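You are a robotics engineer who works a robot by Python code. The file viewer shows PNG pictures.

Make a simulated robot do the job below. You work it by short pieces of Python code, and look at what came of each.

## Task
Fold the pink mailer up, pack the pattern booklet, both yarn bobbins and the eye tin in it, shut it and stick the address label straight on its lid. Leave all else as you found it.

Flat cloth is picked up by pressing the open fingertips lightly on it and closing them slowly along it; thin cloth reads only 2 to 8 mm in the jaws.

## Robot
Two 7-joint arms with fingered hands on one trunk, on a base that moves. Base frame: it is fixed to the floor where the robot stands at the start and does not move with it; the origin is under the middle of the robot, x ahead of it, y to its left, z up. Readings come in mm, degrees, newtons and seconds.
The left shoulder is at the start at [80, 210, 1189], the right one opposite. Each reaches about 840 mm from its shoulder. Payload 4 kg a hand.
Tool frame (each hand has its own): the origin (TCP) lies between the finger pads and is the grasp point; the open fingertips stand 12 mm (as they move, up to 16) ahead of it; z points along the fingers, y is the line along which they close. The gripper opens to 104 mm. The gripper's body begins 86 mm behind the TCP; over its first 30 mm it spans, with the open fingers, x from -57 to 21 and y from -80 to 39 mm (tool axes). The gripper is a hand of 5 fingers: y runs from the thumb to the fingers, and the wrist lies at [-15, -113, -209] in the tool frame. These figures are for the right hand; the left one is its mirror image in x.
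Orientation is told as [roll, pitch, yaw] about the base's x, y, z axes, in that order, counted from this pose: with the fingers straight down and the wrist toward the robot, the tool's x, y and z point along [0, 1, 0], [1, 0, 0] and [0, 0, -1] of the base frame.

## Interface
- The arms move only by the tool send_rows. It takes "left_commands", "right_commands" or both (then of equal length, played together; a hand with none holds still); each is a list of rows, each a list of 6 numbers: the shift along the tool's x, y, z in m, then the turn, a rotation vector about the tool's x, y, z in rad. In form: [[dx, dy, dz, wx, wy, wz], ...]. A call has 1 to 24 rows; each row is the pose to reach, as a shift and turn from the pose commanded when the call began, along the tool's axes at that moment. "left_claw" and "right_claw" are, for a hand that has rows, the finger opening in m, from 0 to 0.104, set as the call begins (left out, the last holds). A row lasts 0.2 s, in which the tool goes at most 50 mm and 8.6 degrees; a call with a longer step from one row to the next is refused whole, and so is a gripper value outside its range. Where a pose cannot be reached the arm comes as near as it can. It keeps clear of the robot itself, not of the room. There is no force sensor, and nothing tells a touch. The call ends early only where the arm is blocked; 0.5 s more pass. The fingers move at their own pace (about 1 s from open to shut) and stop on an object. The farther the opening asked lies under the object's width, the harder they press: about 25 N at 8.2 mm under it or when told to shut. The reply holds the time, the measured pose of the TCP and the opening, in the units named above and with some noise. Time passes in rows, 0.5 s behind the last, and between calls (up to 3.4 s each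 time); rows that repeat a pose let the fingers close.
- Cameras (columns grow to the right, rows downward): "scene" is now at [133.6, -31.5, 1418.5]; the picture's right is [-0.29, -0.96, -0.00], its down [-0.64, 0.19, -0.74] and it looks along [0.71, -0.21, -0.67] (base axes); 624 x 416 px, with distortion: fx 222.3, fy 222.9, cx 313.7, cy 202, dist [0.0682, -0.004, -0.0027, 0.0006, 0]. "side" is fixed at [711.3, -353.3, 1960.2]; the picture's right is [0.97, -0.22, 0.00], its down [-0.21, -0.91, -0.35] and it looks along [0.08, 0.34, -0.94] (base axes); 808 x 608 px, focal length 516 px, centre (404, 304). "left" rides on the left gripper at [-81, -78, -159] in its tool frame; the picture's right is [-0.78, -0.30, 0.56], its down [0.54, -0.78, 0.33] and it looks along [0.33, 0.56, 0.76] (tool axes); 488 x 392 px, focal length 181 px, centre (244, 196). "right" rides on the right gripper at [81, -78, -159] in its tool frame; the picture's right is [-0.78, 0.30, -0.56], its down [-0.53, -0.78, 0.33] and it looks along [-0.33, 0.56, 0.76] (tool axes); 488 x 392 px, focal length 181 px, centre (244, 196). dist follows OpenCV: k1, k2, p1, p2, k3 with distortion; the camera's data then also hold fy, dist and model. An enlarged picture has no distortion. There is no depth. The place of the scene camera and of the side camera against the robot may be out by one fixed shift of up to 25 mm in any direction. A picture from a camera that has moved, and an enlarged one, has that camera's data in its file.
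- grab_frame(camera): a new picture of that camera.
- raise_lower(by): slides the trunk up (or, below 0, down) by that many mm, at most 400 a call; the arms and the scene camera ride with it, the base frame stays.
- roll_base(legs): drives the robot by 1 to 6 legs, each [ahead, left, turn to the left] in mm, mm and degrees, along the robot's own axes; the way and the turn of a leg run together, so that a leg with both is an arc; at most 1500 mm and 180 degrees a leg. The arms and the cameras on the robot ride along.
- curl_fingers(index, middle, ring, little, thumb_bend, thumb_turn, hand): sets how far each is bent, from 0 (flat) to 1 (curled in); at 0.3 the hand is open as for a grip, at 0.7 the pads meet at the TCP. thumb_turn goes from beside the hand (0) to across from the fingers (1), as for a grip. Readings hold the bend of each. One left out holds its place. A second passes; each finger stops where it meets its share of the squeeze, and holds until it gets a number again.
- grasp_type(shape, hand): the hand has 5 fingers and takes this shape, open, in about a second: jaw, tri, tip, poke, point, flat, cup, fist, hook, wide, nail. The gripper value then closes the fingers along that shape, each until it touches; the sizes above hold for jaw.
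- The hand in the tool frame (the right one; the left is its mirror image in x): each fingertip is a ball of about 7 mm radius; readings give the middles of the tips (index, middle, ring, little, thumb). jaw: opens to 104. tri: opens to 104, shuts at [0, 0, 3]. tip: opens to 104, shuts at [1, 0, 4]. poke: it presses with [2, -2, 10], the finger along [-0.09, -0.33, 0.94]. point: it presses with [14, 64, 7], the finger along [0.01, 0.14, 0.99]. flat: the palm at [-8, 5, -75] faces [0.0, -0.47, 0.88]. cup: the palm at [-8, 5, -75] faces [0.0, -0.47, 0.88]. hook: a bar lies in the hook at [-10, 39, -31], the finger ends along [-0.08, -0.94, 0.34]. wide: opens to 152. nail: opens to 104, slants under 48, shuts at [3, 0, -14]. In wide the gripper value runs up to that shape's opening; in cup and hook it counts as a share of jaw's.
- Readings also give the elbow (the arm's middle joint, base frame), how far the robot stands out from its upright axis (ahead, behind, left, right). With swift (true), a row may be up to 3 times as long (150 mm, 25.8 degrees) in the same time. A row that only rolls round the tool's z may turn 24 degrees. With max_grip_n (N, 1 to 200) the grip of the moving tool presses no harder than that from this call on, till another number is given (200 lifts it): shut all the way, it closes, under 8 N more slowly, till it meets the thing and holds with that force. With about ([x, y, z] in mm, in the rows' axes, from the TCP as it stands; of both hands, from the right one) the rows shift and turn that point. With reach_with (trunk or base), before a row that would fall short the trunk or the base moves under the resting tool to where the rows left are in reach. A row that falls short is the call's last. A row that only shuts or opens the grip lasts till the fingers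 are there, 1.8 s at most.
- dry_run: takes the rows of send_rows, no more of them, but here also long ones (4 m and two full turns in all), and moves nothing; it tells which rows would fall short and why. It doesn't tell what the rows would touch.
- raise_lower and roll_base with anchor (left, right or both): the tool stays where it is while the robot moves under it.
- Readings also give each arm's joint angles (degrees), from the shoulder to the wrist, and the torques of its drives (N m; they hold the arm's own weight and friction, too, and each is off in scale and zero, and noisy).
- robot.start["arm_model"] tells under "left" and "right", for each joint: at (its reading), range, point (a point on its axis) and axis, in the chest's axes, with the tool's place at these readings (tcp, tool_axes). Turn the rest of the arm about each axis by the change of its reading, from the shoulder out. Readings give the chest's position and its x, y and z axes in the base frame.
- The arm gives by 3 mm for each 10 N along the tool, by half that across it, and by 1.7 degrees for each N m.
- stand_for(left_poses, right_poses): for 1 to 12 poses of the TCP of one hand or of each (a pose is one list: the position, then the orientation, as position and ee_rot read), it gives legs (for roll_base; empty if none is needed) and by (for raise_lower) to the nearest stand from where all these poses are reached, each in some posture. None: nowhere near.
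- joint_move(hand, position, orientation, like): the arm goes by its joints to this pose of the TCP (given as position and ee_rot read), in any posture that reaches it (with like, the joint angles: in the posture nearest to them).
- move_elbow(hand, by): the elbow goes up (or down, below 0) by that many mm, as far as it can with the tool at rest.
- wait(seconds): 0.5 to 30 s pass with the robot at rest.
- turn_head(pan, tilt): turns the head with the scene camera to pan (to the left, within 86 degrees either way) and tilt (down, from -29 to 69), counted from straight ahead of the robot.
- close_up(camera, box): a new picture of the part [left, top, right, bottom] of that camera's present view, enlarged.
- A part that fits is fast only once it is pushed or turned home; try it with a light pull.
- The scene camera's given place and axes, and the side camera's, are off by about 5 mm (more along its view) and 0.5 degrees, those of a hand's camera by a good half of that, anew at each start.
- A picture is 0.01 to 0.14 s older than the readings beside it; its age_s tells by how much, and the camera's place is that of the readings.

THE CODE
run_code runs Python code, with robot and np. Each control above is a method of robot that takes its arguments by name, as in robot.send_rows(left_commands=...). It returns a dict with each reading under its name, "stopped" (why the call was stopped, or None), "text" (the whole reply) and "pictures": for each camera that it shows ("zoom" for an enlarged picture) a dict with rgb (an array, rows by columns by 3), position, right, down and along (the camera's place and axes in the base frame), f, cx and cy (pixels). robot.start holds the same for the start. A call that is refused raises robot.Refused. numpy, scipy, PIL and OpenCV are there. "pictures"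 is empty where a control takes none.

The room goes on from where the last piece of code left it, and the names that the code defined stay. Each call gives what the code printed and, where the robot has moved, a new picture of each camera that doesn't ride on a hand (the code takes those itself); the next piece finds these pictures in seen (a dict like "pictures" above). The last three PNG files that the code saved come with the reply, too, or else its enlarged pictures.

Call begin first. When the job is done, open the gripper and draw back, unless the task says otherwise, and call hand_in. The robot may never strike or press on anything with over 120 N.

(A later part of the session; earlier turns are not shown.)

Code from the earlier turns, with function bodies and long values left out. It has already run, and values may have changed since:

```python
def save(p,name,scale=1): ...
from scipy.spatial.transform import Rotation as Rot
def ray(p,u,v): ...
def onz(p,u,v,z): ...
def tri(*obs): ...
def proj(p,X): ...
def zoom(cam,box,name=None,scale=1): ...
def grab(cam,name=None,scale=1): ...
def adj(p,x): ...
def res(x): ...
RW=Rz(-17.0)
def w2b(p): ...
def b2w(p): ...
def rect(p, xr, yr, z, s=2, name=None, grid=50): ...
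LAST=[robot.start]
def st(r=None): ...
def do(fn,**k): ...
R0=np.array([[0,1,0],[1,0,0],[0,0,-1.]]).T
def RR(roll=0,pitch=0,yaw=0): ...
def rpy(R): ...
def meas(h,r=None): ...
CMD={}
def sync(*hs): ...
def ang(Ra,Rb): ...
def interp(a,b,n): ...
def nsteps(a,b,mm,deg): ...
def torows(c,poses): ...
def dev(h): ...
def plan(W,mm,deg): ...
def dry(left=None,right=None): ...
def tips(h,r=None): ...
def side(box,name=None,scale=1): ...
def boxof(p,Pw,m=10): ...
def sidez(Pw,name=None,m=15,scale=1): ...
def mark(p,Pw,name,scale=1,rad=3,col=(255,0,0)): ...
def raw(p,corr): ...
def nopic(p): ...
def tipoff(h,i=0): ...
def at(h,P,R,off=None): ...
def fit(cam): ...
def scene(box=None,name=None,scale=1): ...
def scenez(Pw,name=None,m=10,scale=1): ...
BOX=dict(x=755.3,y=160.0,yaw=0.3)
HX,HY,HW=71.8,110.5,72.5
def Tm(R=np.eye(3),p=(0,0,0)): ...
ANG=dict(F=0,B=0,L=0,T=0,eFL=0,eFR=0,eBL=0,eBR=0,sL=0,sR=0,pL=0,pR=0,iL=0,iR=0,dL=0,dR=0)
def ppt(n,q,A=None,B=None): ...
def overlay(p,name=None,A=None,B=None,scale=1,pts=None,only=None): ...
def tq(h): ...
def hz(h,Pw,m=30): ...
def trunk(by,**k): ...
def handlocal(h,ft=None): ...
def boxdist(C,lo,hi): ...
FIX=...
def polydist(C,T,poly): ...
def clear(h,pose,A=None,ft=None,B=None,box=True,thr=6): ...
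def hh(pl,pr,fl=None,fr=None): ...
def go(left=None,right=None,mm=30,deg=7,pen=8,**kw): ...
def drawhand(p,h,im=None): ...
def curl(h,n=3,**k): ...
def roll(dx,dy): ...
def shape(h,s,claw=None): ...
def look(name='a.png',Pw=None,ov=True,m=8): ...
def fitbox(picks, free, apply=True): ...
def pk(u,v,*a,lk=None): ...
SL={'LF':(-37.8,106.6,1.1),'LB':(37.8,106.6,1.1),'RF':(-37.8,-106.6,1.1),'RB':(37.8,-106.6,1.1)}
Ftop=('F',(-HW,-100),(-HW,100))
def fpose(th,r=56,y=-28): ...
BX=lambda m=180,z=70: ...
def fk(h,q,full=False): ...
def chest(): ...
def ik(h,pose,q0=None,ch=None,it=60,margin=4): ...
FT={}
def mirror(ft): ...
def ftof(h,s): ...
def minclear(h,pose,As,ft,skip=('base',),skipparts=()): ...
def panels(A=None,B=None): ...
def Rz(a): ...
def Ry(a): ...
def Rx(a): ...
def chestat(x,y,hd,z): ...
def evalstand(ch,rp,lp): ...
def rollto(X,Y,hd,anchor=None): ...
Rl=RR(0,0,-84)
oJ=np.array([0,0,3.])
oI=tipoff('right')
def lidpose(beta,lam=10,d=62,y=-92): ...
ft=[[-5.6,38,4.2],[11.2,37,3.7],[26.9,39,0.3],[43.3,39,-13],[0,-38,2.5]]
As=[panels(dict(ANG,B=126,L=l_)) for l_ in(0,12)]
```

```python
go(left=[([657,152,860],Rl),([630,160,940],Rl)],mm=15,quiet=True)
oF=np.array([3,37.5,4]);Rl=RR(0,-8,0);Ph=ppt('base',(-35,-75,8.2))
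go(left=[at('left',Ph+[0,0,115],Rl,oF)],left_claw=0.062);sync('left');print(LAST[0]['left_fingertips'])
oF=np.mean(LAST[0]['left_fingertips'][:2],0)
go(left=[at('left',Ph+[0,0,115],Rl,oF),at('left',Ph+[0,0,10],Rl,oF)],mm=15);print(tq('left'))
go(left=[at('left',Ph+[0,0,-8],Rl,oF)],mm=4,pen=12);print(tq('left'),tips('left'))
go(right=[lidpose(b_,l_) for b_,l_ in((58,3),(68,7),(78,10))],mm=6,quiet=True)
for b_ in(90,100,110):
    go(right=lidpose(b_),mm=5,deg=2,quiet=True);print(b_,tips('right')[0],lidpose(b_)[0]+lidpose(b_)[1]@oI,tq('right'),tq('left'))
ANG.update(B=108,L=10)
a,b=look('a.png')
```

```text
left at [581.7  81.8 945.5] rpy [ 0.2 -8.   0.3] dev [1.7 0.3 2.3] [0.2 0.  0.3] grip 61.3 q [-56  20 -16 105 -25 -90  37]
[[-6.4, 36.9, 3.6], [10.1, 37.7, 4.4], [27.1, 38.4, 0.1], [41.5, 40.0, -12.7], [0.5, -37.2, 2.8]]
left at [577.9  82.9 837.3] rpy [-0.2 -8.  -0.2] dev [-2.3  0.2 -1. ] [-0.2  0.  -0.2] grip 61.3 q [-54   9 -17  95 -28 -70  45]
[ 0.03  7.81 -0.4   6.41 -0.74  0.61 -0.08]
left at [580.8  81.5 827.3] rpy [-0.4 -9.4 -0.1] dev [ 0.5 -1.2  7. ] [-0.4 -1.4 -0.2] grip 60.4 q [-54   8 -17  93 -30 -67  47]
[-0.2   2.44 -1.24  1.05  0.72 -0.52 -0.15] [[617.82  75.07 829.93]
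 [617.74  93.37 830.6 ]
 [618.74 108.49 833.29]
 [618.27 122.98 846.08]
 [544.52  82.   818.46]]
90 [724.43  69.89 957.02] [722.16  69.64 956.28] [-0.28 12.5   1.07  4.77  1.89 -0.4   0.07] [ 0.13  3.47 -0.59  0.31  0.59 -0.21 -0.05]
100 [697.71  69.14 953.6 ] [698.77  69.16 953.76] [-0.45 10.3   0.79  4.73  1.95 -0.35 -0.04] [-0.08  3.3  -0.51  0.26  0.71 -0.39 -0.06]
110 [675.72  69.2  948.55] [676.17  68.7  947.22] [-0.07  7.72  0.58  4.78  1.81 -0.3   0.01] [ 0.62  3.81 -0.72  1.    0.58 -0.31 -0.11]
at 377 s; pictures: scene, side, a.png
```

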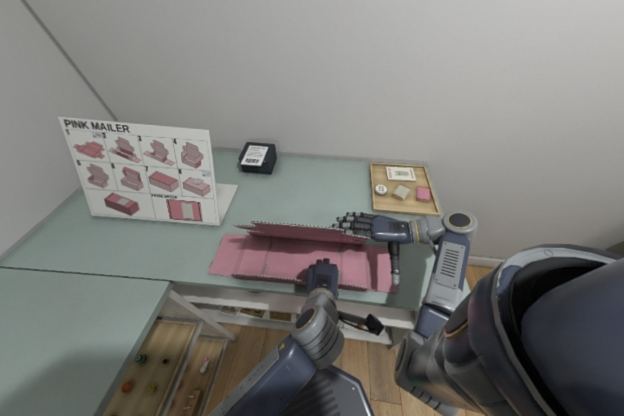

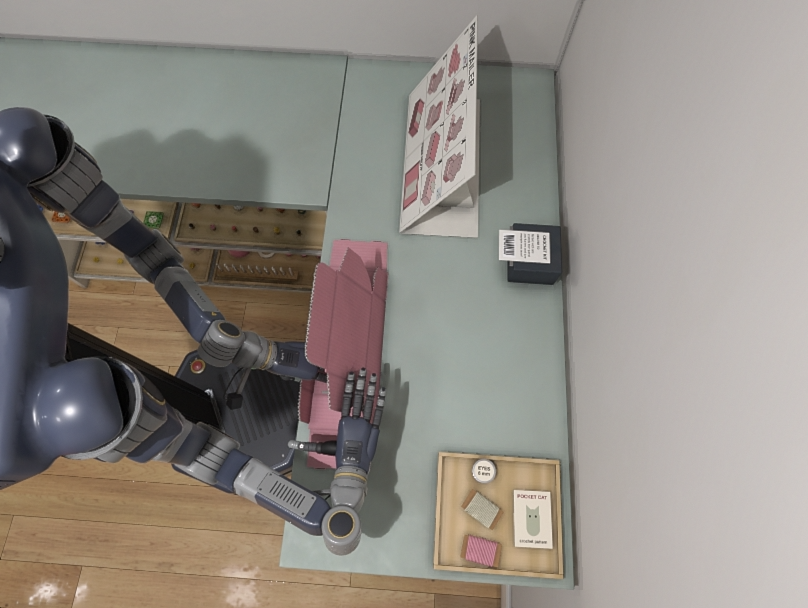

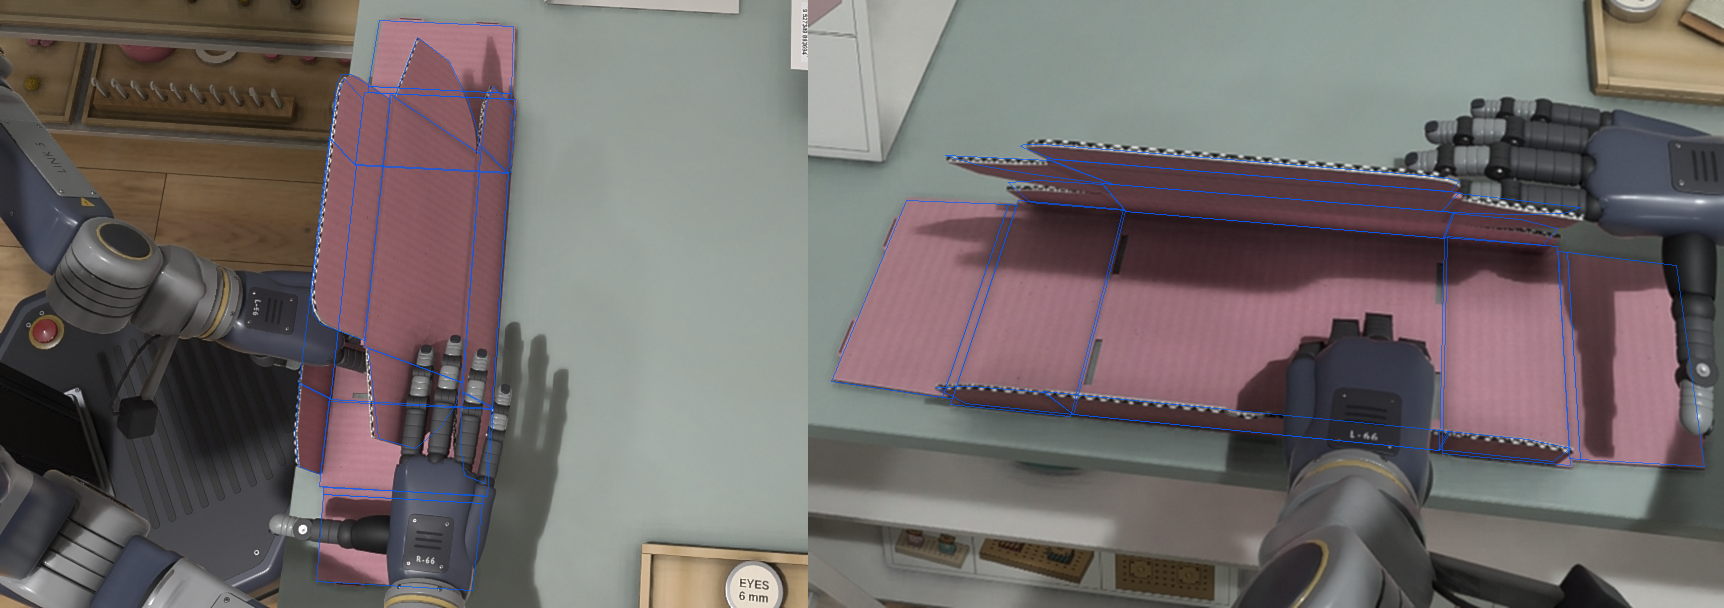

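```python
for b_ in(118,125):
    go(right=lidpose(b_),mm=4,deg=2,quiet=True);print(b_,tips('right')[0],lidpose(b_)[0]+lidpose(b_)[1]@oI,tq('right'),tq('left'))
ANG.update(B=123,L=10)
a,b=look('a.png')
go(right=[lidpose(b_,l_) for b_,l_ in((115,8),(100,4),(88,0),(75,0))],mm=6,deg=3,quiet=True)
ANG.update(B=90,L=0)
a,b=look('b.png')
```

```text
118 [659.73  67.05 941.7 ] [659.12  68.35 939.22] [-0.2   7.24  0.53  4.59  1.65 -0.31 -0.02] [-0.16  3.22 -0.42  0.26  0.76 -0.37 -0.04]
125 [646.14  68.57 932.18] [645.24  68.06 930.33] [ 0.12  4.72 -0.13  4.86  1.44 -0.36  0.01] [ 0.01  3.24 -0.61  0.85  0.59 -0.35 -0.09]
at 385 s; pictures: scene, side, a.png, b.png
```

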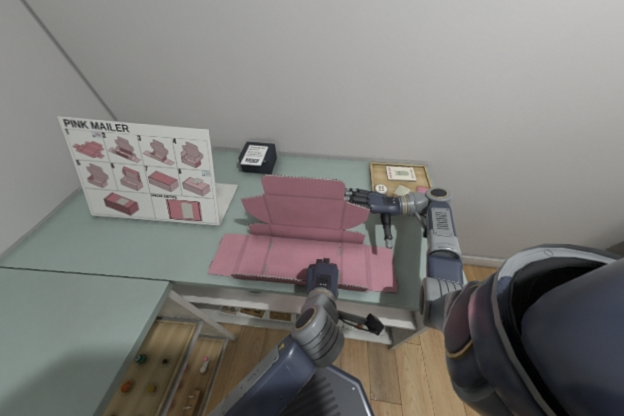

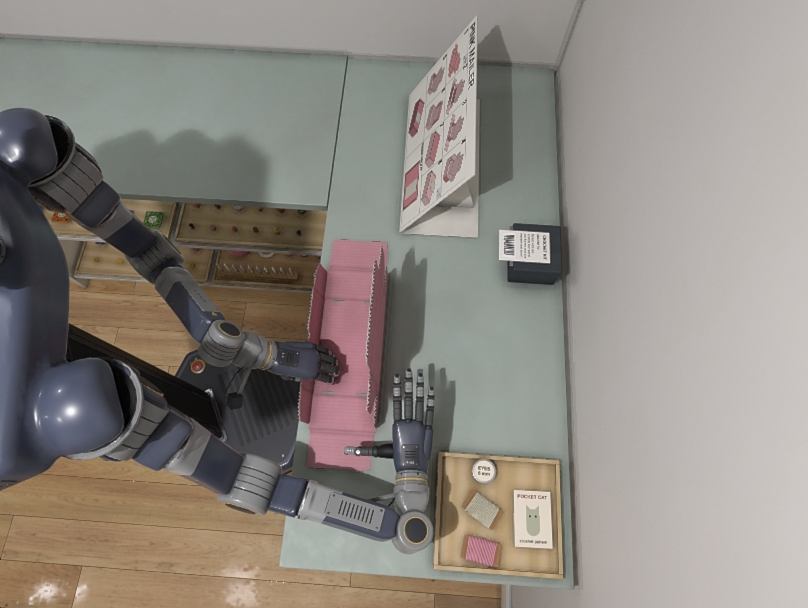

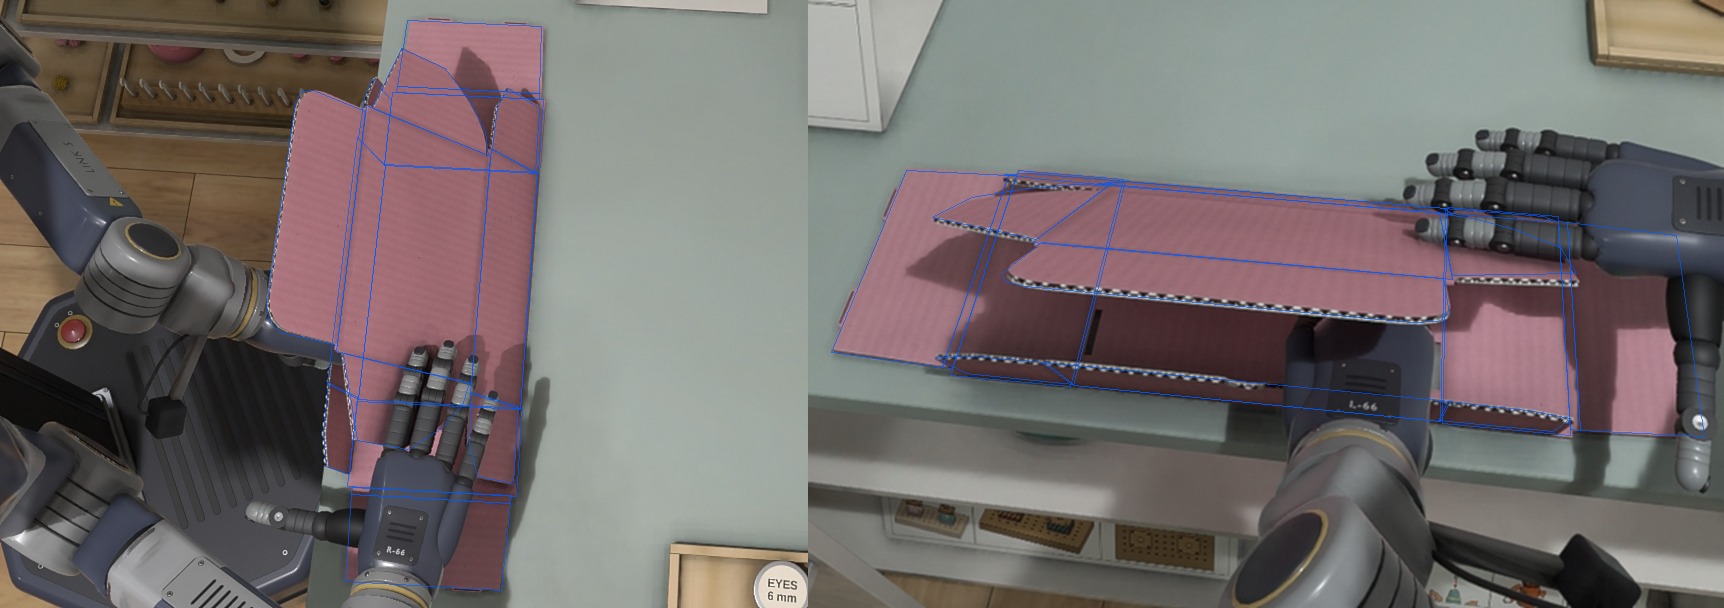

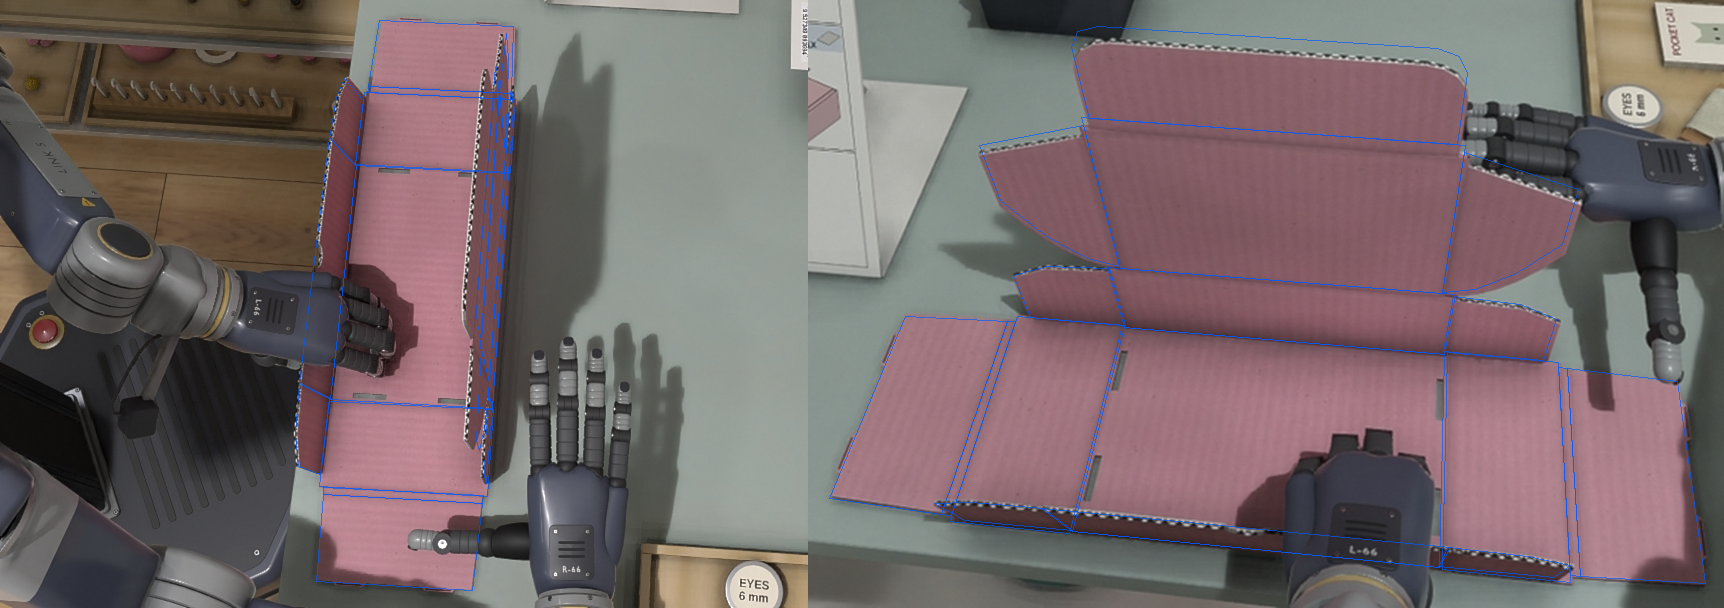

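```python
ANG.update(B=90,L=3)
p_,R_=CMD['right'];go(right=[(p_+[0,-130,20],R_),([700,-230,980],RR(0,-25,55))],mm=20)
go(left=[at('left',Ph+[0,0,10],Rl,oF),at('left',Ph+[-10,0,110],Rl,oF),([540,260,980],RR(0,-10,-20))],mm=15)
rollto(130,160,0,'both')
do('turn_head',pan=0,tilt=52)
sync()
shape('right','jaw')
a,b=look('a.png')
def search(h,ft,off,P_,As,ros,pis,yas,skip,parts,n=4,base=None):
    out=[]
    for ro in ros:
        for pi in pis:
            for ya in yas:
                R_=Rz(ya)@Ry(pi)@Rx(ro)@R0;ps=at(h,P_,R_,off)
                out.append((minclear(h,ps,As,ft,skip,parts),ro,pi,ya))
    out.sort(key=lambda o:-o[0][0]);return out[:n]
TIPS=[a+b for a in 'imrt' for b in('tip','3','2')]
As=[panels(dict(ANG,F=125))]
for x_,y_ in((0,10),(-5,10),(5,10),(5,90),(5,185)):
    print(x_,y_,search('left',ftof('left','jaw'),oJ,ppt('base',(x_,y_,8.2)),As,(-10,-5,0,5,10),(0,),(-100,-90,-85,-80,-75),('base','sL','pL','iL'),TIPS))
```

```text
right at [ 699.  -230.3  978.5] rpy [ -0.1 -25.3  55.1] dev [-1.  -0.3 -1.5] [ 0.2 -0.2  0.1] grip 156.3 q [ 102   31  -22   88   82 -113  -72]
left at [540.4 258.3 979.6] rpy [ -0.3 -10.  -20.3] dev [ 0.4 -1.7 -0.4] [-0.3  0.1 -0.4] grip 62.0 q [-28   6   6 129  19 -92 -19]
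base [131.83 158.47   0.  ] -0.3000000000000007 None [array([-2. , -1.1,  0.4]), array([ 0.5, -2. , -2.1])]
right [[6.0, 59.2, 3.1], [-11.2, 58.8, 4.2], [-27.5, 59.7, 0.2], [-42.8, 56.1, -18.4], [-0.1, -60.3, 2.1]] [0.3, 0.3, 0.3, 0.32, 0.3, 0.97]
0 10 [((9.5, 'F', 't1'), 0, 0, -85), ((8.5, 'F', 'i1'), 5, 0, -90), ((5.4, 'F', 't1'), 0, 0, -80), ((4.6, 'F', 't1'), 5, 0, -85)]
-5 10 [((5.2, 'F', 't1'), -5, 0, -80), ((5.2, 'dL', 'wrist'), 0, 0, -90), ((4.6, 'F', 't1'), 0, 0, -85), ((3.7, 'F', 'i1'), 5, 0, -90)]
5 10 [((13.3, 'F', 'i1'), 5, 0, -90), ((9.5, 'F', 't1'), 5, 0, -85), ((8.3, 'F', 'i1'), 10, 0, -90), ((5.9, 'L', 'palm'), 0, 0, -80)]
5 90 [((13.3, 'F', 'i1'), 5, 0, -90), ((12.1, 'eFL', 't1'), 5, 0, -85), ((8.3, 'F', 'i1'), 10, 0, -90), ((8.1, 'eFL', 't1'), 5, 0, -80)]
5 185 [((16.0, 'eFL', 'i1'), 5, 0, -90), ((14.6, 'eFL', 'i1'), 10, 0, -85), ((14.5, 'eBL', 'ltip'), 5, 0, -85), ((14.1, 'eBL', 'l1'), 0, 0, -90)]
at 402 s; pictures: scene, side, a.png
```

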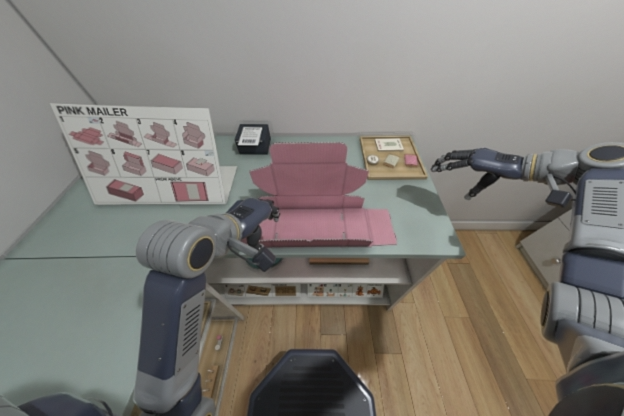

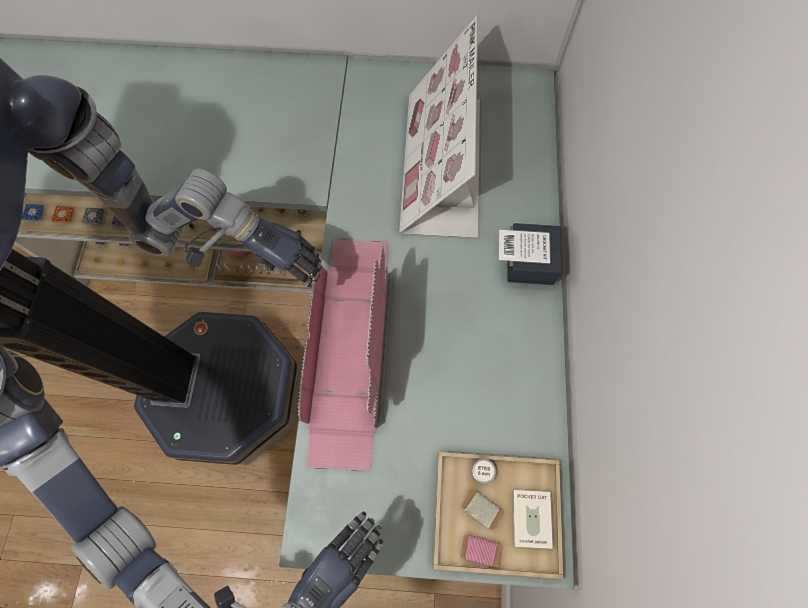

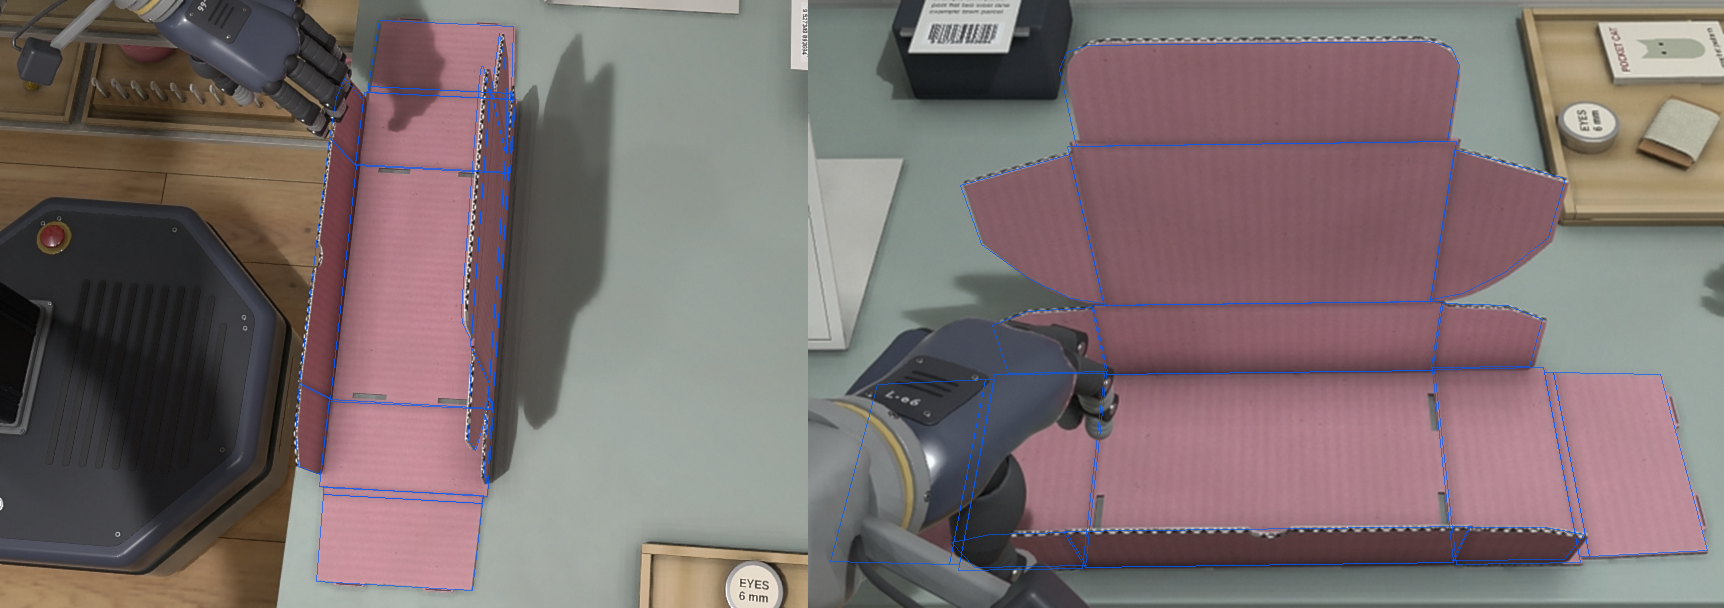

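```python
def chk(left=None,right=None,thr=4,A=None,skip=()):
    W={h:(w if isinstance(w,list) else [w]) for h,w in(('left',left),('right',right)) if w is not None}
    out=plan(W,15,4);worst={}
    for h in W:
        for k,ps in enumerate(out[h]):
            for o,n,d in clear(h,ps,A,thr=thr):
                if o not in skip and d<worst.get((h,o),(1e9,))[0]: worst[(h,o)]=(d,n,k,len(out[h]))
    n=len(next(iter(out.values())));m=min((hh(out['left'][k] if 'left' in out else CMD['left'],out['right'][k] if 'right' in out else CMD['right']) for k in range(n)),key=lambda t:t[2])
    print('chk',worst,'hands',m);return worst
def hold(h,x_,y_,ro=4,ya=89,press=9,pre=-15):
    s=1 if h=='left' else -1;R_=Rz(-s*ya+BOX['yaw'])@Rx(s*ro)@R0
    up=at(h,ppt('base',(x_+pre,y_,105)),R_,oJ);dn=at(h,ppt('base',(x_,y_,20)),R_,oJ);pr_=at(h,ppt('base',(x_,y_,8.2-press)),R_,oJ)
    return up,dn,pr_
up,dn,pr_=hold('left',3,20)
chk(left=[up,dn])
go(left=[up],left_claw=0.104);go(left=[dn],mm=15);go(left=[pr_],mm=4,pen=13);print(tips('left'),tq('left'))
go(right=[([560,-150,960],RR(0,-35,25)),([470,20,900],RR(0,-45,5))])
curl('right',thumb_bend=1.0,thumb_turn=0.9);FT['three']=LAST[0]['right_fingertips'];sync('right')
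o3=np.mean(LAST[0]['right_fingertips'][:2],0)
def fpose(th,r=56,y=-25):
    A_=dict(ANG,F=th); return at('right',ppt('F',(-r,y,-8.2),A_),RR(0,np.interp(th,[80,130],[-58,-30]),0),o3)
for th in(65,90,125): print(th,clear('right',fpose(th),dict(ANG,F=th),thr=8),hh(CMD['left'],fpose(th)))
```

```text
chk {} hands ('m1', 'itip', 317.2)
left at [640.4 180.2 929.9] rpy [  4.    0.1 -87.7] dev [1.8 0.3 0.6] [0.1 0.  0.1] grip 94.9 q [ -13   38    5   79   33 -102  -69]
left at [654.4 180.9 843.3] rpy [  3.9   0.  -87.5] dev [ 0.8  0.7 -1. ] [-0.   0.1  0.3] grip 94.9 q [-12  34   4  67  33 -90 -78]
left at [654.8 178.7 830.4] rpy [  4.5  -1.2 -87.9] dev [ 1.2 -1.5  6.9] [-1.2 -0.5 -0.1] grip 93.4 q [-12  34   5  65  34 -87 -80]
[[651.18 120.4  827.66]
 [666.7  120.11 829.6 ]
 [683.74 120.32 833.66]
 [698.02 123.95 853.19]
 [652.73 238.5  829.56]] [-0.75  6.15 -1.69  1.41 -1.14  0.11 -0.09]
right at [467.3  22.  900.2] rpy [ -0.3 -45.    5.1] dev [-2.7  2.   0.2] [-0.2 -0.  -0.1] grip 104.0 q [  78  -66  -10  118   83  -71 -126]
right [[6.0, 59.2, 3.1], [-11.2, 58.8, 4.2], [-27.5, 59.7, 0.2], [-43.4, 56.7, -19.6], [31.8, 38.0, -39.8]] [0.3, 0.3, 0.3, 0.3, 1.0, 0.33]
65 [('F', 'itip', 0.1)] ('i1', 'itip', 80.4)
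90 [('F', 'mtip', -0.0)] ('i1', 'itip', 56.9)
125 [('F', 'mtip', -0.2)] ('i1', 'itip', 23.6)
at 415 s; pictures: scene, side
```

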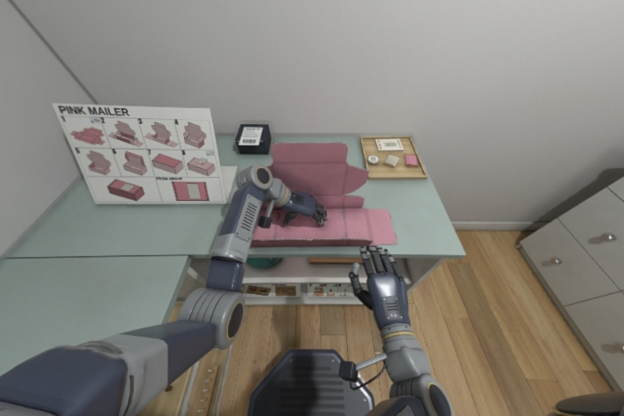

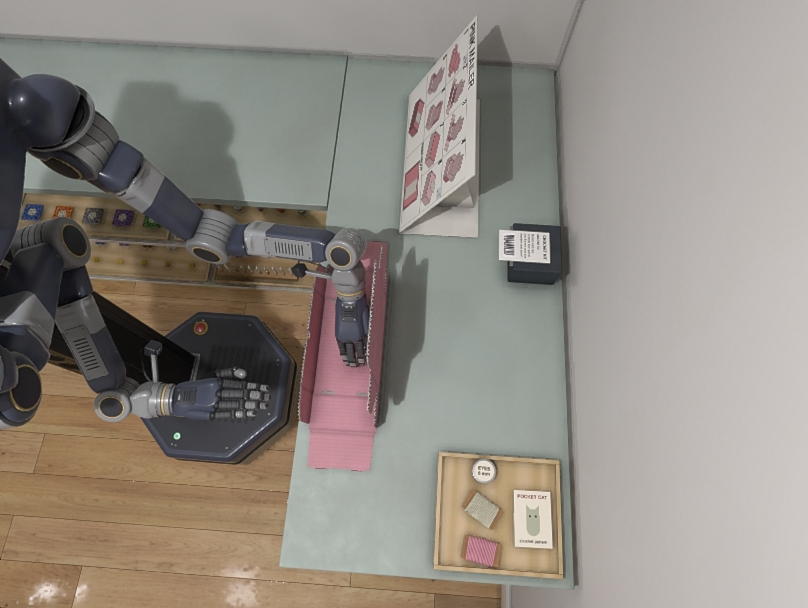

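```python
def jm(h,pose,like):
    r=do('joint_move',hand=h,position=[float(v) for v in w2b(pose[0])],orientation=[float(v) for v in rpy(RW@pose[1])],like=[float(v) for v in like]);sync(h);print(h,r['stopped'],r[h+'_joint angles'],CMD[h][0]);return r
def fpose(th,r=56,y=-25):
    A_=dict(ANG,F=th); return at('right',ppt('F',(-r,y,-8.2),A_),RR(0,np.interp(th,[80,130],[-38,-25]),0),o3)
for th in(62,90,125): print(th,clear('right',fpose(th),dict(ANG,F=th),thr=8),hh(CMD['left'],fpose(th)),ik('right',fpose(th),[0,0,0,100,0,-40,0])[:2])
p0=(fpose(62)[0]+[-15,-40,20],fpose(62)[1]);q=ik('right',p0,[0,0,0,100,0,-40,0])[0];print(q,p0[0])
jm('right',p0,q)
```

```text
62 [('F', 'itip', -0.2)] ('i1', 'itip', 82.8) (array([   9.65,  -33.2 ,  -41.94,   98.39, -109.75,  -32.31,   96.73]), np.float64(0.043535750795277287))
90 [('F', 'itip', 0.1)] ('i1', 'itip', 56.7) (array([  8.66, -27.21, -43.77, 101.15, -90.01, -34.58,  79.52]), np.float64(0.1399433182492267))
125 [('F', 'mtip', -0.1)] ('i1', 'itip', 23.5) (array([-10.38, -11.57, -33.  , 103.38, -56.86, -50.78,  59.81]), np.float64(0.03799527809819339))
[ 47.85 -61.54 -30.19 107.34 -63.58  23.13  25.42] [482.64  95.64 853.45]
Traceback (most recent call last):
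  File "code66", line 8, in <module>
    jm('right',p0,q)
    ~~^^^^^^^^^^^^^^
  File "code66", line 3, in jm
    r=do('joint_move',hand=h,position=[float(v) for v in w2b(pose[0])],orientation=[float(v) for v in rpy(RW@pose[1])],like=[float(v) for v in like]);sync(h);print(h,r['stopped'],r[h+'_joint angles'],CMD[h][0]);return r
  File "code8", line 9, in do
    r=getattr(robot,fn)(**k);
Refused: it found no way there; nothing moved
at 417 s; pictures: scene, side
```

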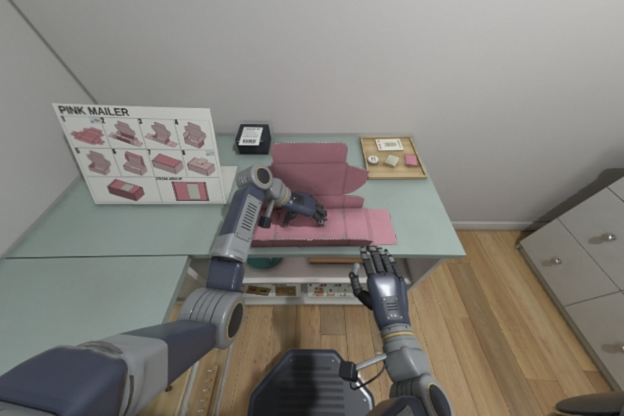

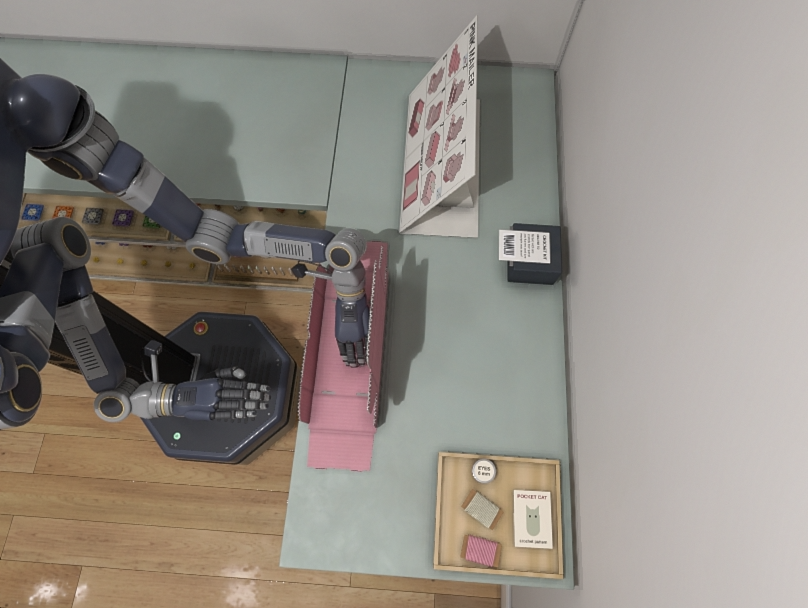

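```python
go(left=[dn],quiet=True)
rollto(55,160,0,'left')
p0=(np.array([500,20,930.]),RR(0,-25,0));q=ik('right',p0,[0,0,0,100,0,-50,0])[0];print(q)
jm('right',p0,q)
```

```text
base [ 54.95 160.58   0.  ] 0.1999999999999993 None [array([ 2.7, -0.5, -0.2]), array([ 3.1, -2.6,  0.6])]
[ -5.59 -15.04  -9.61 124.08 -19.19 -49.29  17.83]
right None [-4.9, -15.2, -10.9, 124.6, -19.8, -49.6, 17.8] [499.15  21.06 930.3 ]
at 429 s; pictures: scene, side
```

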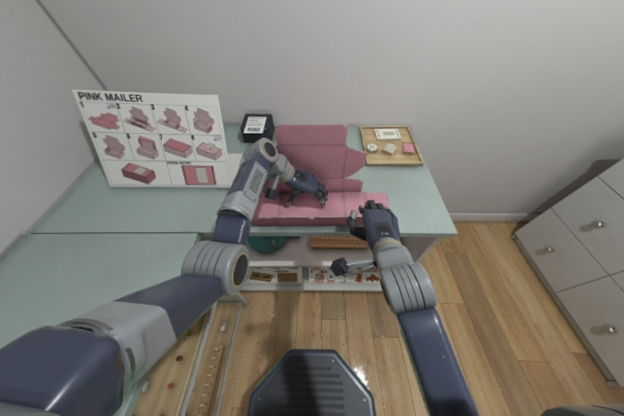

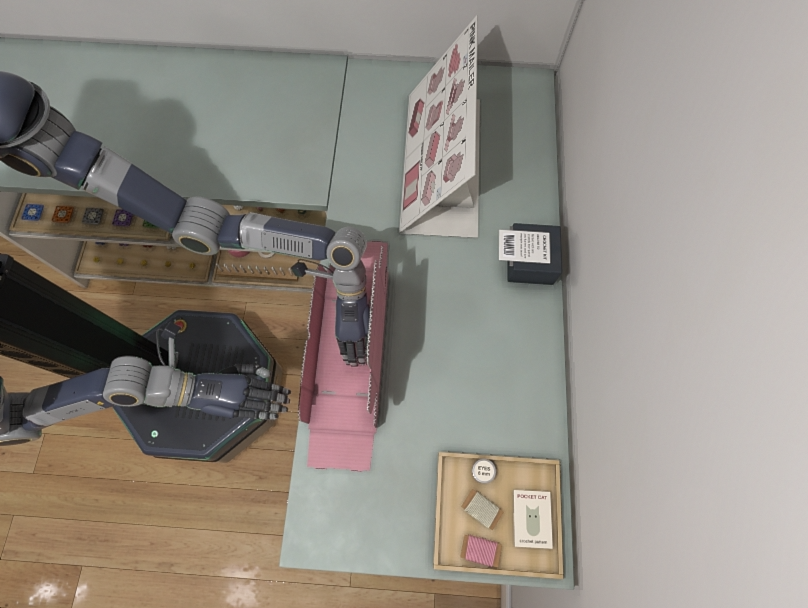

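```python
sync('left');go(left=[dn],quiet=True);go(left=[pr_],mm=4,pen=13)
st0=(fpose(62)[0]+[-20,0,0],fpose(62)[1])
chk(right=[(st0[0]+[0,-60,30],st0[1]),st0,fpose(62)])
go(right=[(st0[0]+[0,-60,30],st0[1]),st0,fpose(62)],mm=20)
go(right=[fpose(t) for t in(75,90,100,110,118,124)],mm=4,deg=3);print(tips('right')[:2],fpose(124)[0]+fpose(124)[1]@o3,tq('right'))
ANG['F']=124
look('a.png',BX())
go(right=[fpose(t) for t in(112,100,85,70)],mm=6,quiet=True); print(tq('right'))
ANG['F']=90
a,b=look('b.png',BX())
```

```text
left at [654.  180.7 831.6] rpy [  4.3  -1.1 -88.2] dev [0.5 0.5 8.1] [-1.1 -0.3 -0.4] grip 100.3 q [-10  50   4  38  34 -80 -87]
chk {} hands ('i1', 'itip', 82.8)
right at [498.2 135.  833. ] rpy [  0.1 -38.2   0.1] dev [ 0.6 -0.7 -0.4] [ 0.1 -0.2  0.2] grip 40.0 q [ 12 -18 -44  94 -90 -33  85]
right at [549.1 136.1 849.8] rpy [  0.  -27.   -0.1] dev [-0.9 -0.7  0.6] [-0.  -0.4 -0.1] grip 39.1 q [ 15   0 -53  95 -48 -49  56]
[[601.62 142.2  872.96]
 [600.27 125.4  870.49]] [604.42 134.23 872.31] [ 0.17  7.17  0.76  5.78 -1.1   0.51  0.07]
[-0.2   1.99 -0.93  6.37 -1.08  0.19  0.1 ]
at 442 s; pictures: scene, side, a.png, b.png
```

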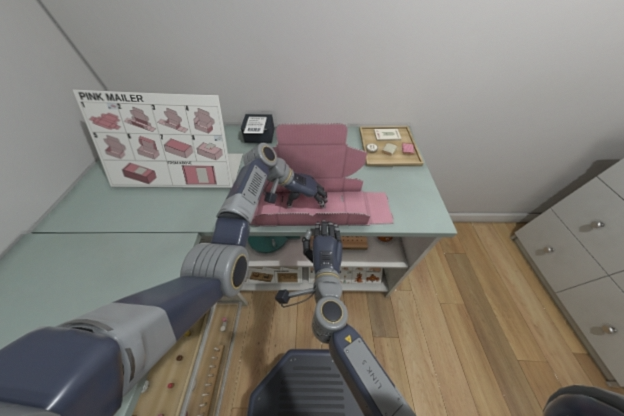

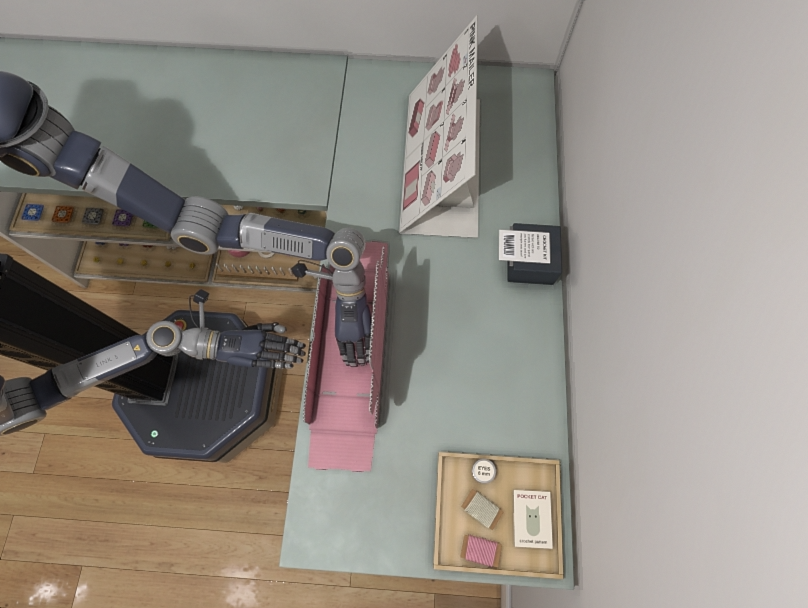

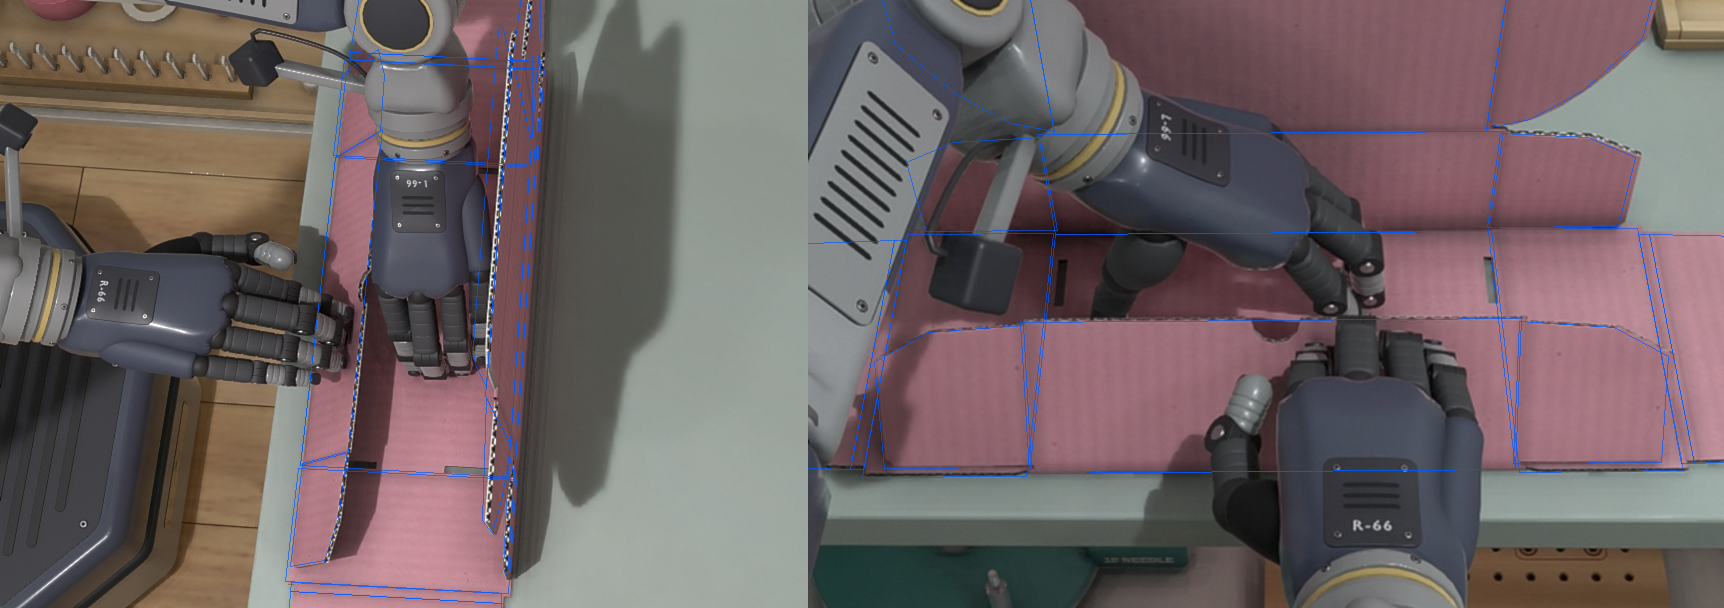

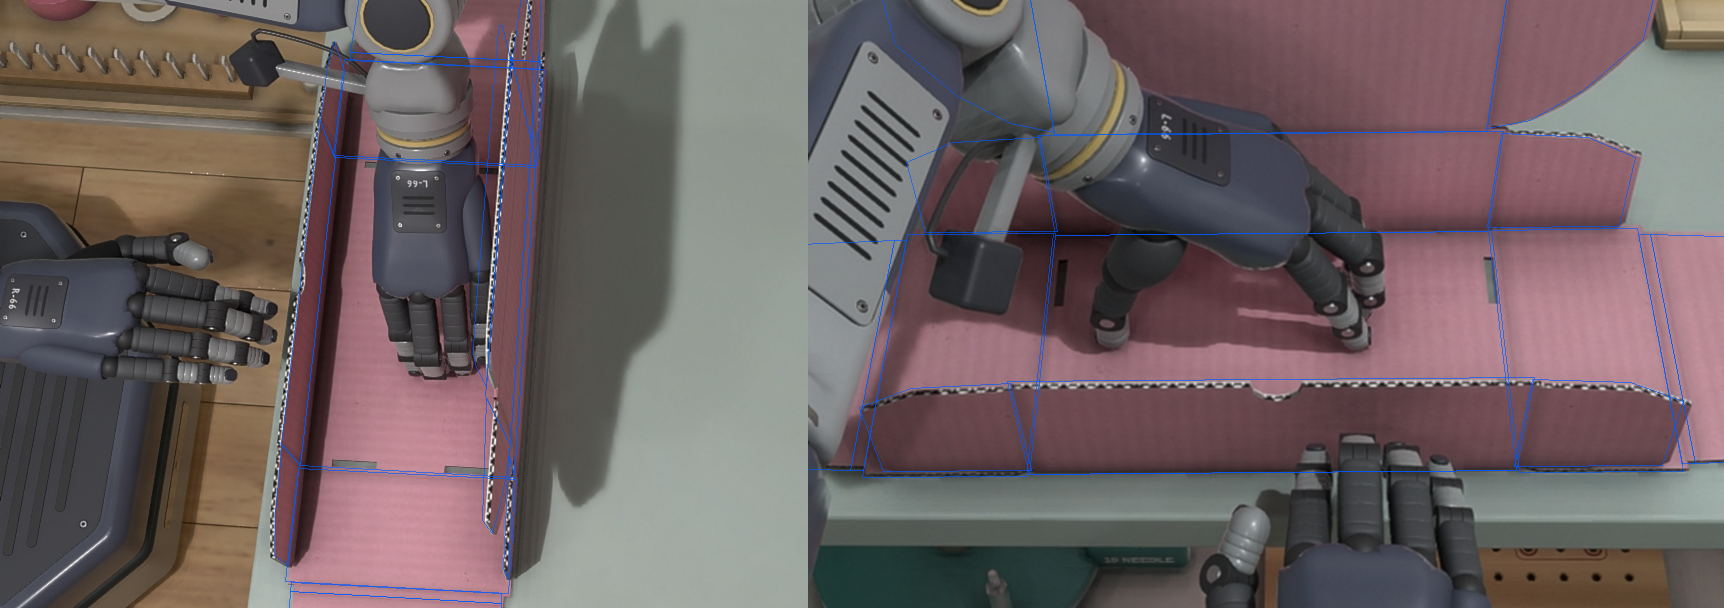

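```python
fitbox([pk(354,464,'base',SL['RF']),pk(1061,283,'base',SL['LB']),pk(1490,280,'base',SL['RB']),pk(1150,384,*Ftop),pk(1450,381,*Ftop),pk(288,400,*Ftop),pk(315,150,*Ftop),pk(460,470,'base',(20,-106.6,1.1),(50,-106.6,1.1)),pk(1450,229,'base',(HX,-50,1.1),(HX,50,1.1))],['x','y','yaw','F'])
go(right=([500,-20,900],RR(0,-25,10)));shape('right','point');FT['point']=LAST[0]['right_fingertips'];sync('right')
def ORI(h,ro,pi,ya):
    s=1 if h=='right' else -1;return Rz(s*ya)@Ry(pi)@Rx(s*ro)@R0
def costs(h,ft,off,P_,PP,Rs,tipparts,other=None,want=10):
    Cl,rad,nm=handlocal(h,ft);keep=np.array([n not in tipparts for n in nm]);Cl=Cl[keep]-off;rad=rad[keep];nm=np.array(nm)[keep]
    C=(P_+np.einsum('kij,nj->kni',Rs,Cl)).reshape(-1,3);D=np.full(len(C),1e9)
    for k,(T,poly) in PP.items():
        c0=(poly.mean(0))@T[:3,:3].T+T[:3,3];near=np.linalg.norm(C-c0,axis=1)<200
        if near.any(): D[near]=np.minimum(D[near],polydist(C[near],T,poly))
    for v in FIX.values(): D=np.minimum(D,boxdist(C,*v))
    if other is not None:
        from scipy.spatial import cKDTree
        for r_ in np.unique(other[1]): D=np.minimum(D,cKDTree(other[0][other[1]==r_]).query(C)[0]-r_-8)
    D=D.reshape(len(Rs),-1)-rad
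    return D.min(1),nm[D.argmin(1)]
def spheres(h,pose=None,ft=None):
    Cl,rad,nm=handlocal(h,ft);pose=pose or CMD[h];return pose[0]+Cl@pose[1].T,rad
def planori(h,steps,ft=None,off=None,ros=(-30,-15,0,15,30),pis=(-45,-30,-15,0),yas=range(0,101,15),tipparts=('itip','i3'),other=None,want=9,pref=None,wch=0.02):
    ft=LAST[0][h+'_fingertips'] if ft is None else ft;off=np.array(ft[0] if off is None else off)
    G=[(a,b,c) for a in ros for b in pis for c in yas];Rs=np.array([ORI(h,*g) for g in G]);Q=Rot.from_matrix(Rs).as_quat();Dm=np.degrees(2*np.arccos(np.clip(abs(Q@Q.T),0,1)))
    cp,cR=chest();sh=cp+cR@np.array([77,210 if h=='left' else -210,0]);tot=None;back=[];info=[]
    for P_,A_ in steps:
        d,nm=costs(h,ft,off,P_,panels(A_),Rs,tipparts,other);info.append((d,nm))
        wr=P_+Rs@(np.array([15 if h=='left' else -15,-113,-209])-off);dist=np.linalg.norm(wr-sh,axis=1)
        c=np.maximum(want-d,0)**2+np.maximum(dist-575,0)**2*.2+np.maximum(300-dist,0)**2*.02
        if pref is not None: c=c+0.002*np.array([ang(R_,ORI(h,*pref)) for R_ in Rs])**2
        if tot is None: tot=c
        else: M=tot[:,None]+wch*Dm**2;back.append(M.argmin(0));tot=M.min(0)+c
    k=int(tot.argmin());ks=[k]
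    for b in back[::-1]: k=int(b[k]);ks.append(k)
    ks=ks[::-1];poses=[at(h,s[0],Rs[k],off) for s,k in zip(steps,ks)];q=None
    for s,k,(d,nm),ps in zip(steps,ks,info,poses):
        q,e,a_,el=ik(h,ps,q);print(np.round(s[0]),G[k],'clear',round(d[k],1),nm[k],'ik',round(e),np.round(q).astype(int))
    return poses
def earstep(n,th,r=52,z=38,gap=0):
    A_=dict(ANG);A_[n]=th;s=1 if n[2]=='L' else -1
    return ppt(n,(-z if n[1]=='F' else z,s*r,-8.2-gap),A_),A_
oth=spheres('left')
TH=(0,25,50,75,100,128)
pF=planori('right',[earstep('eFR',0,gap=10)]+[earstep('eFR',t) for t in TH],other=oth,pref=(0,-15,60))
ANG['eFR']=92
pB=planori('right',[earstep('eBR',0,gap=10)]+[earstep('eBR',t) for t in TH],other=oth,pref=(0,-15,60))
ANG['eFR']=0
```

```text
{'x': 652.6, 'y': 159.0, 'yaw': 1.3, 'F': 88.2} res mm [-0.3  0.5 -0.3  0.2 -0.4 -0.2 -0.9 -0.8  1.3  0.1 -0.1 -0.4]
right at [499.9 -23.4 899.8] rpy [ -0.1 -25.5  10.2] dev [-0.1 -3.4 -0.2] [-0.  -0.5  0.2] grip 40.2 q [-21 -20  21 120  17 -40 -12]
right [[12.8, 58.7, 2.6], [-10.2, -6.6, -56.9], [-25.1, -10.8, -62.5], [-36.9, -9.8, -66.3], [18.3, 31.4, -26.9]] [0.29, 1.0, 1.0, 1.0, 0.98, 0.87]
[565.  -5. 859.] (-15, -30, 60) clear 16.9 i2 ik 0 [ -24   17   69   81   53  -90 -106]
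[575.  -4. 859.] (-15, -30, 60) clear 6.9 i2 ik 0 [ -20   17   63   80   53  -88 -106]
[598.  -2. 860.] (-15, -30, 60) clear 9.6 i2 ik 0 [ -14   20   57   76   52  -87 -106]
[618.   9. 860.] (0, -30, 60) clear 10.0 i2 ik 0 [  -1   33   49   58   42  -95 -100]
[631.  28. 861.] (0, -30, 60) clear 10.1 i2 ik 0 [ -2  33  45  57  44 -91 -99]
[635.  50. 861.] (15, -30, 60) clear 10.2 i2 ik 0 [  6  43  39  37  40 -95 -95]
[628.  74. 861.] (15, -30, 60) clear 7.2 i2 ik 0 [  1  39  38  43  43 -94 -92]
[746.  -0. 859.] (15, 0, 30) clear 4.5 ttip ik 0 [  0  52  33  42  12 -77 -51]
[736.  -1. 859.] (30, 0, 30) clear -2.4 i2 ik 0 [  9  59  35  24  18 -80 -51]
[714.   0. 859.] (30, 0, 30) clear 2.0 i2 ik 0 [  6  52  34  36  20 -85 -50]
[693.  11. 859.] (30, 0, 30) clear 5.4 i2 ik 0 [  3  47  33  46  23 -88 -47]
[679.  29. 859.] (30, -15, 45) clear 9.5 i2 ik 0 [ 11  52  32  26  33 -88 -73]
[674.  51. 859.] (30, -15, 45) clear 10.0 i2 ik 0 [  7  49  31  32  35 -88 -70]
[680.  76. 859.] (30, -15, 45) clear 7.8 t3 ik 0 [  5  48  30  32  37 -86 -68]
at 449 s; pictures: scene, side
```

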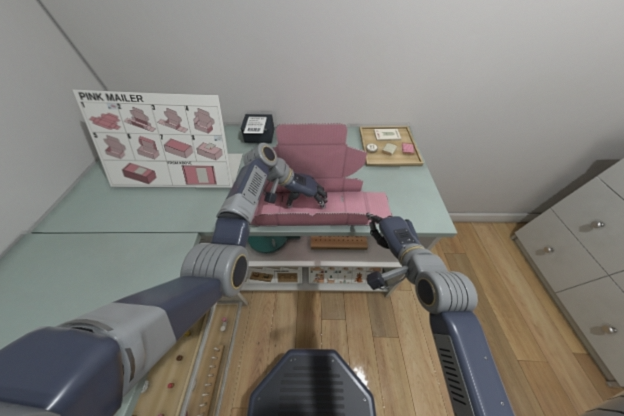

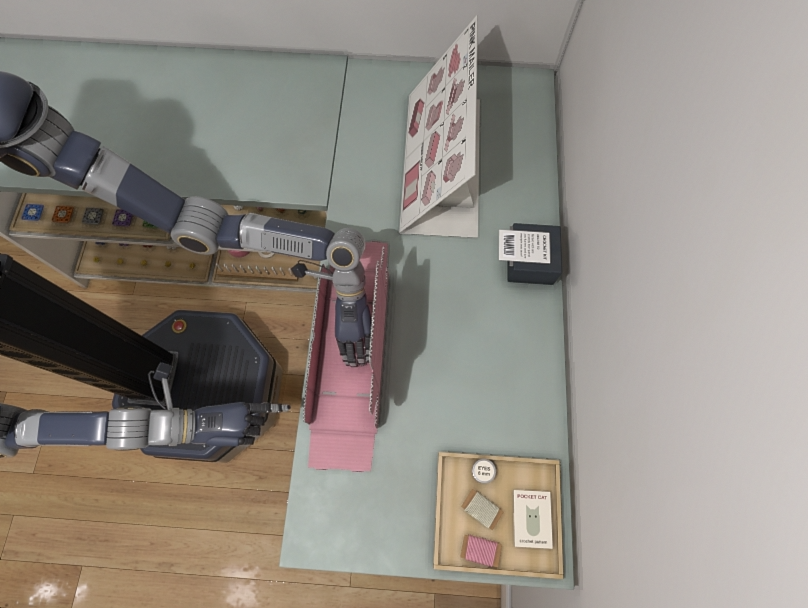

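```python
oI=tipoff('right')
pre=(pF[0][0]+[-25,-20,10],pF[0][1])
chk(right=[pre,pF[0]])
go(right=[pre,pF[0]],mm=20)
go(right=pF[1:],mm=5,deg=3);print(tips('right')[0],tq('right'))
ANG['eFR']=126
look('a.png',BX())
go(right=[pF[-2],pF[-3],pF[-4]],mm=8,deg=4,quiet=True)
ANG['eFR']=90
a,b=look('b.png',BX())
```

```text
chk {} hands ('i2', 'itip', 143.1)
right at [550.2 -52.6 834.7] rpy [-14.9 -30.2  60. ] dev [1.8 4.3 0.3] [ 0.2 -0.   0.1] grip 0.2 q [ -26   16   71   82   54  -89 -106]
right at [615.1  26.4 831.2] rpy [ 15.6 -30.1  59.7] dev [1.4 2.2 0.5] [0.3 0.4 0. ] grip 95.9 q [ -5  42  55  44  30 -97 -95]
[630.12  76.99 865.34] [-0.09 17.19 -1.13  3.49  1.72 -0.41 -0.06]
at 465 s; pictures: scene, side, a.png, b.png
```

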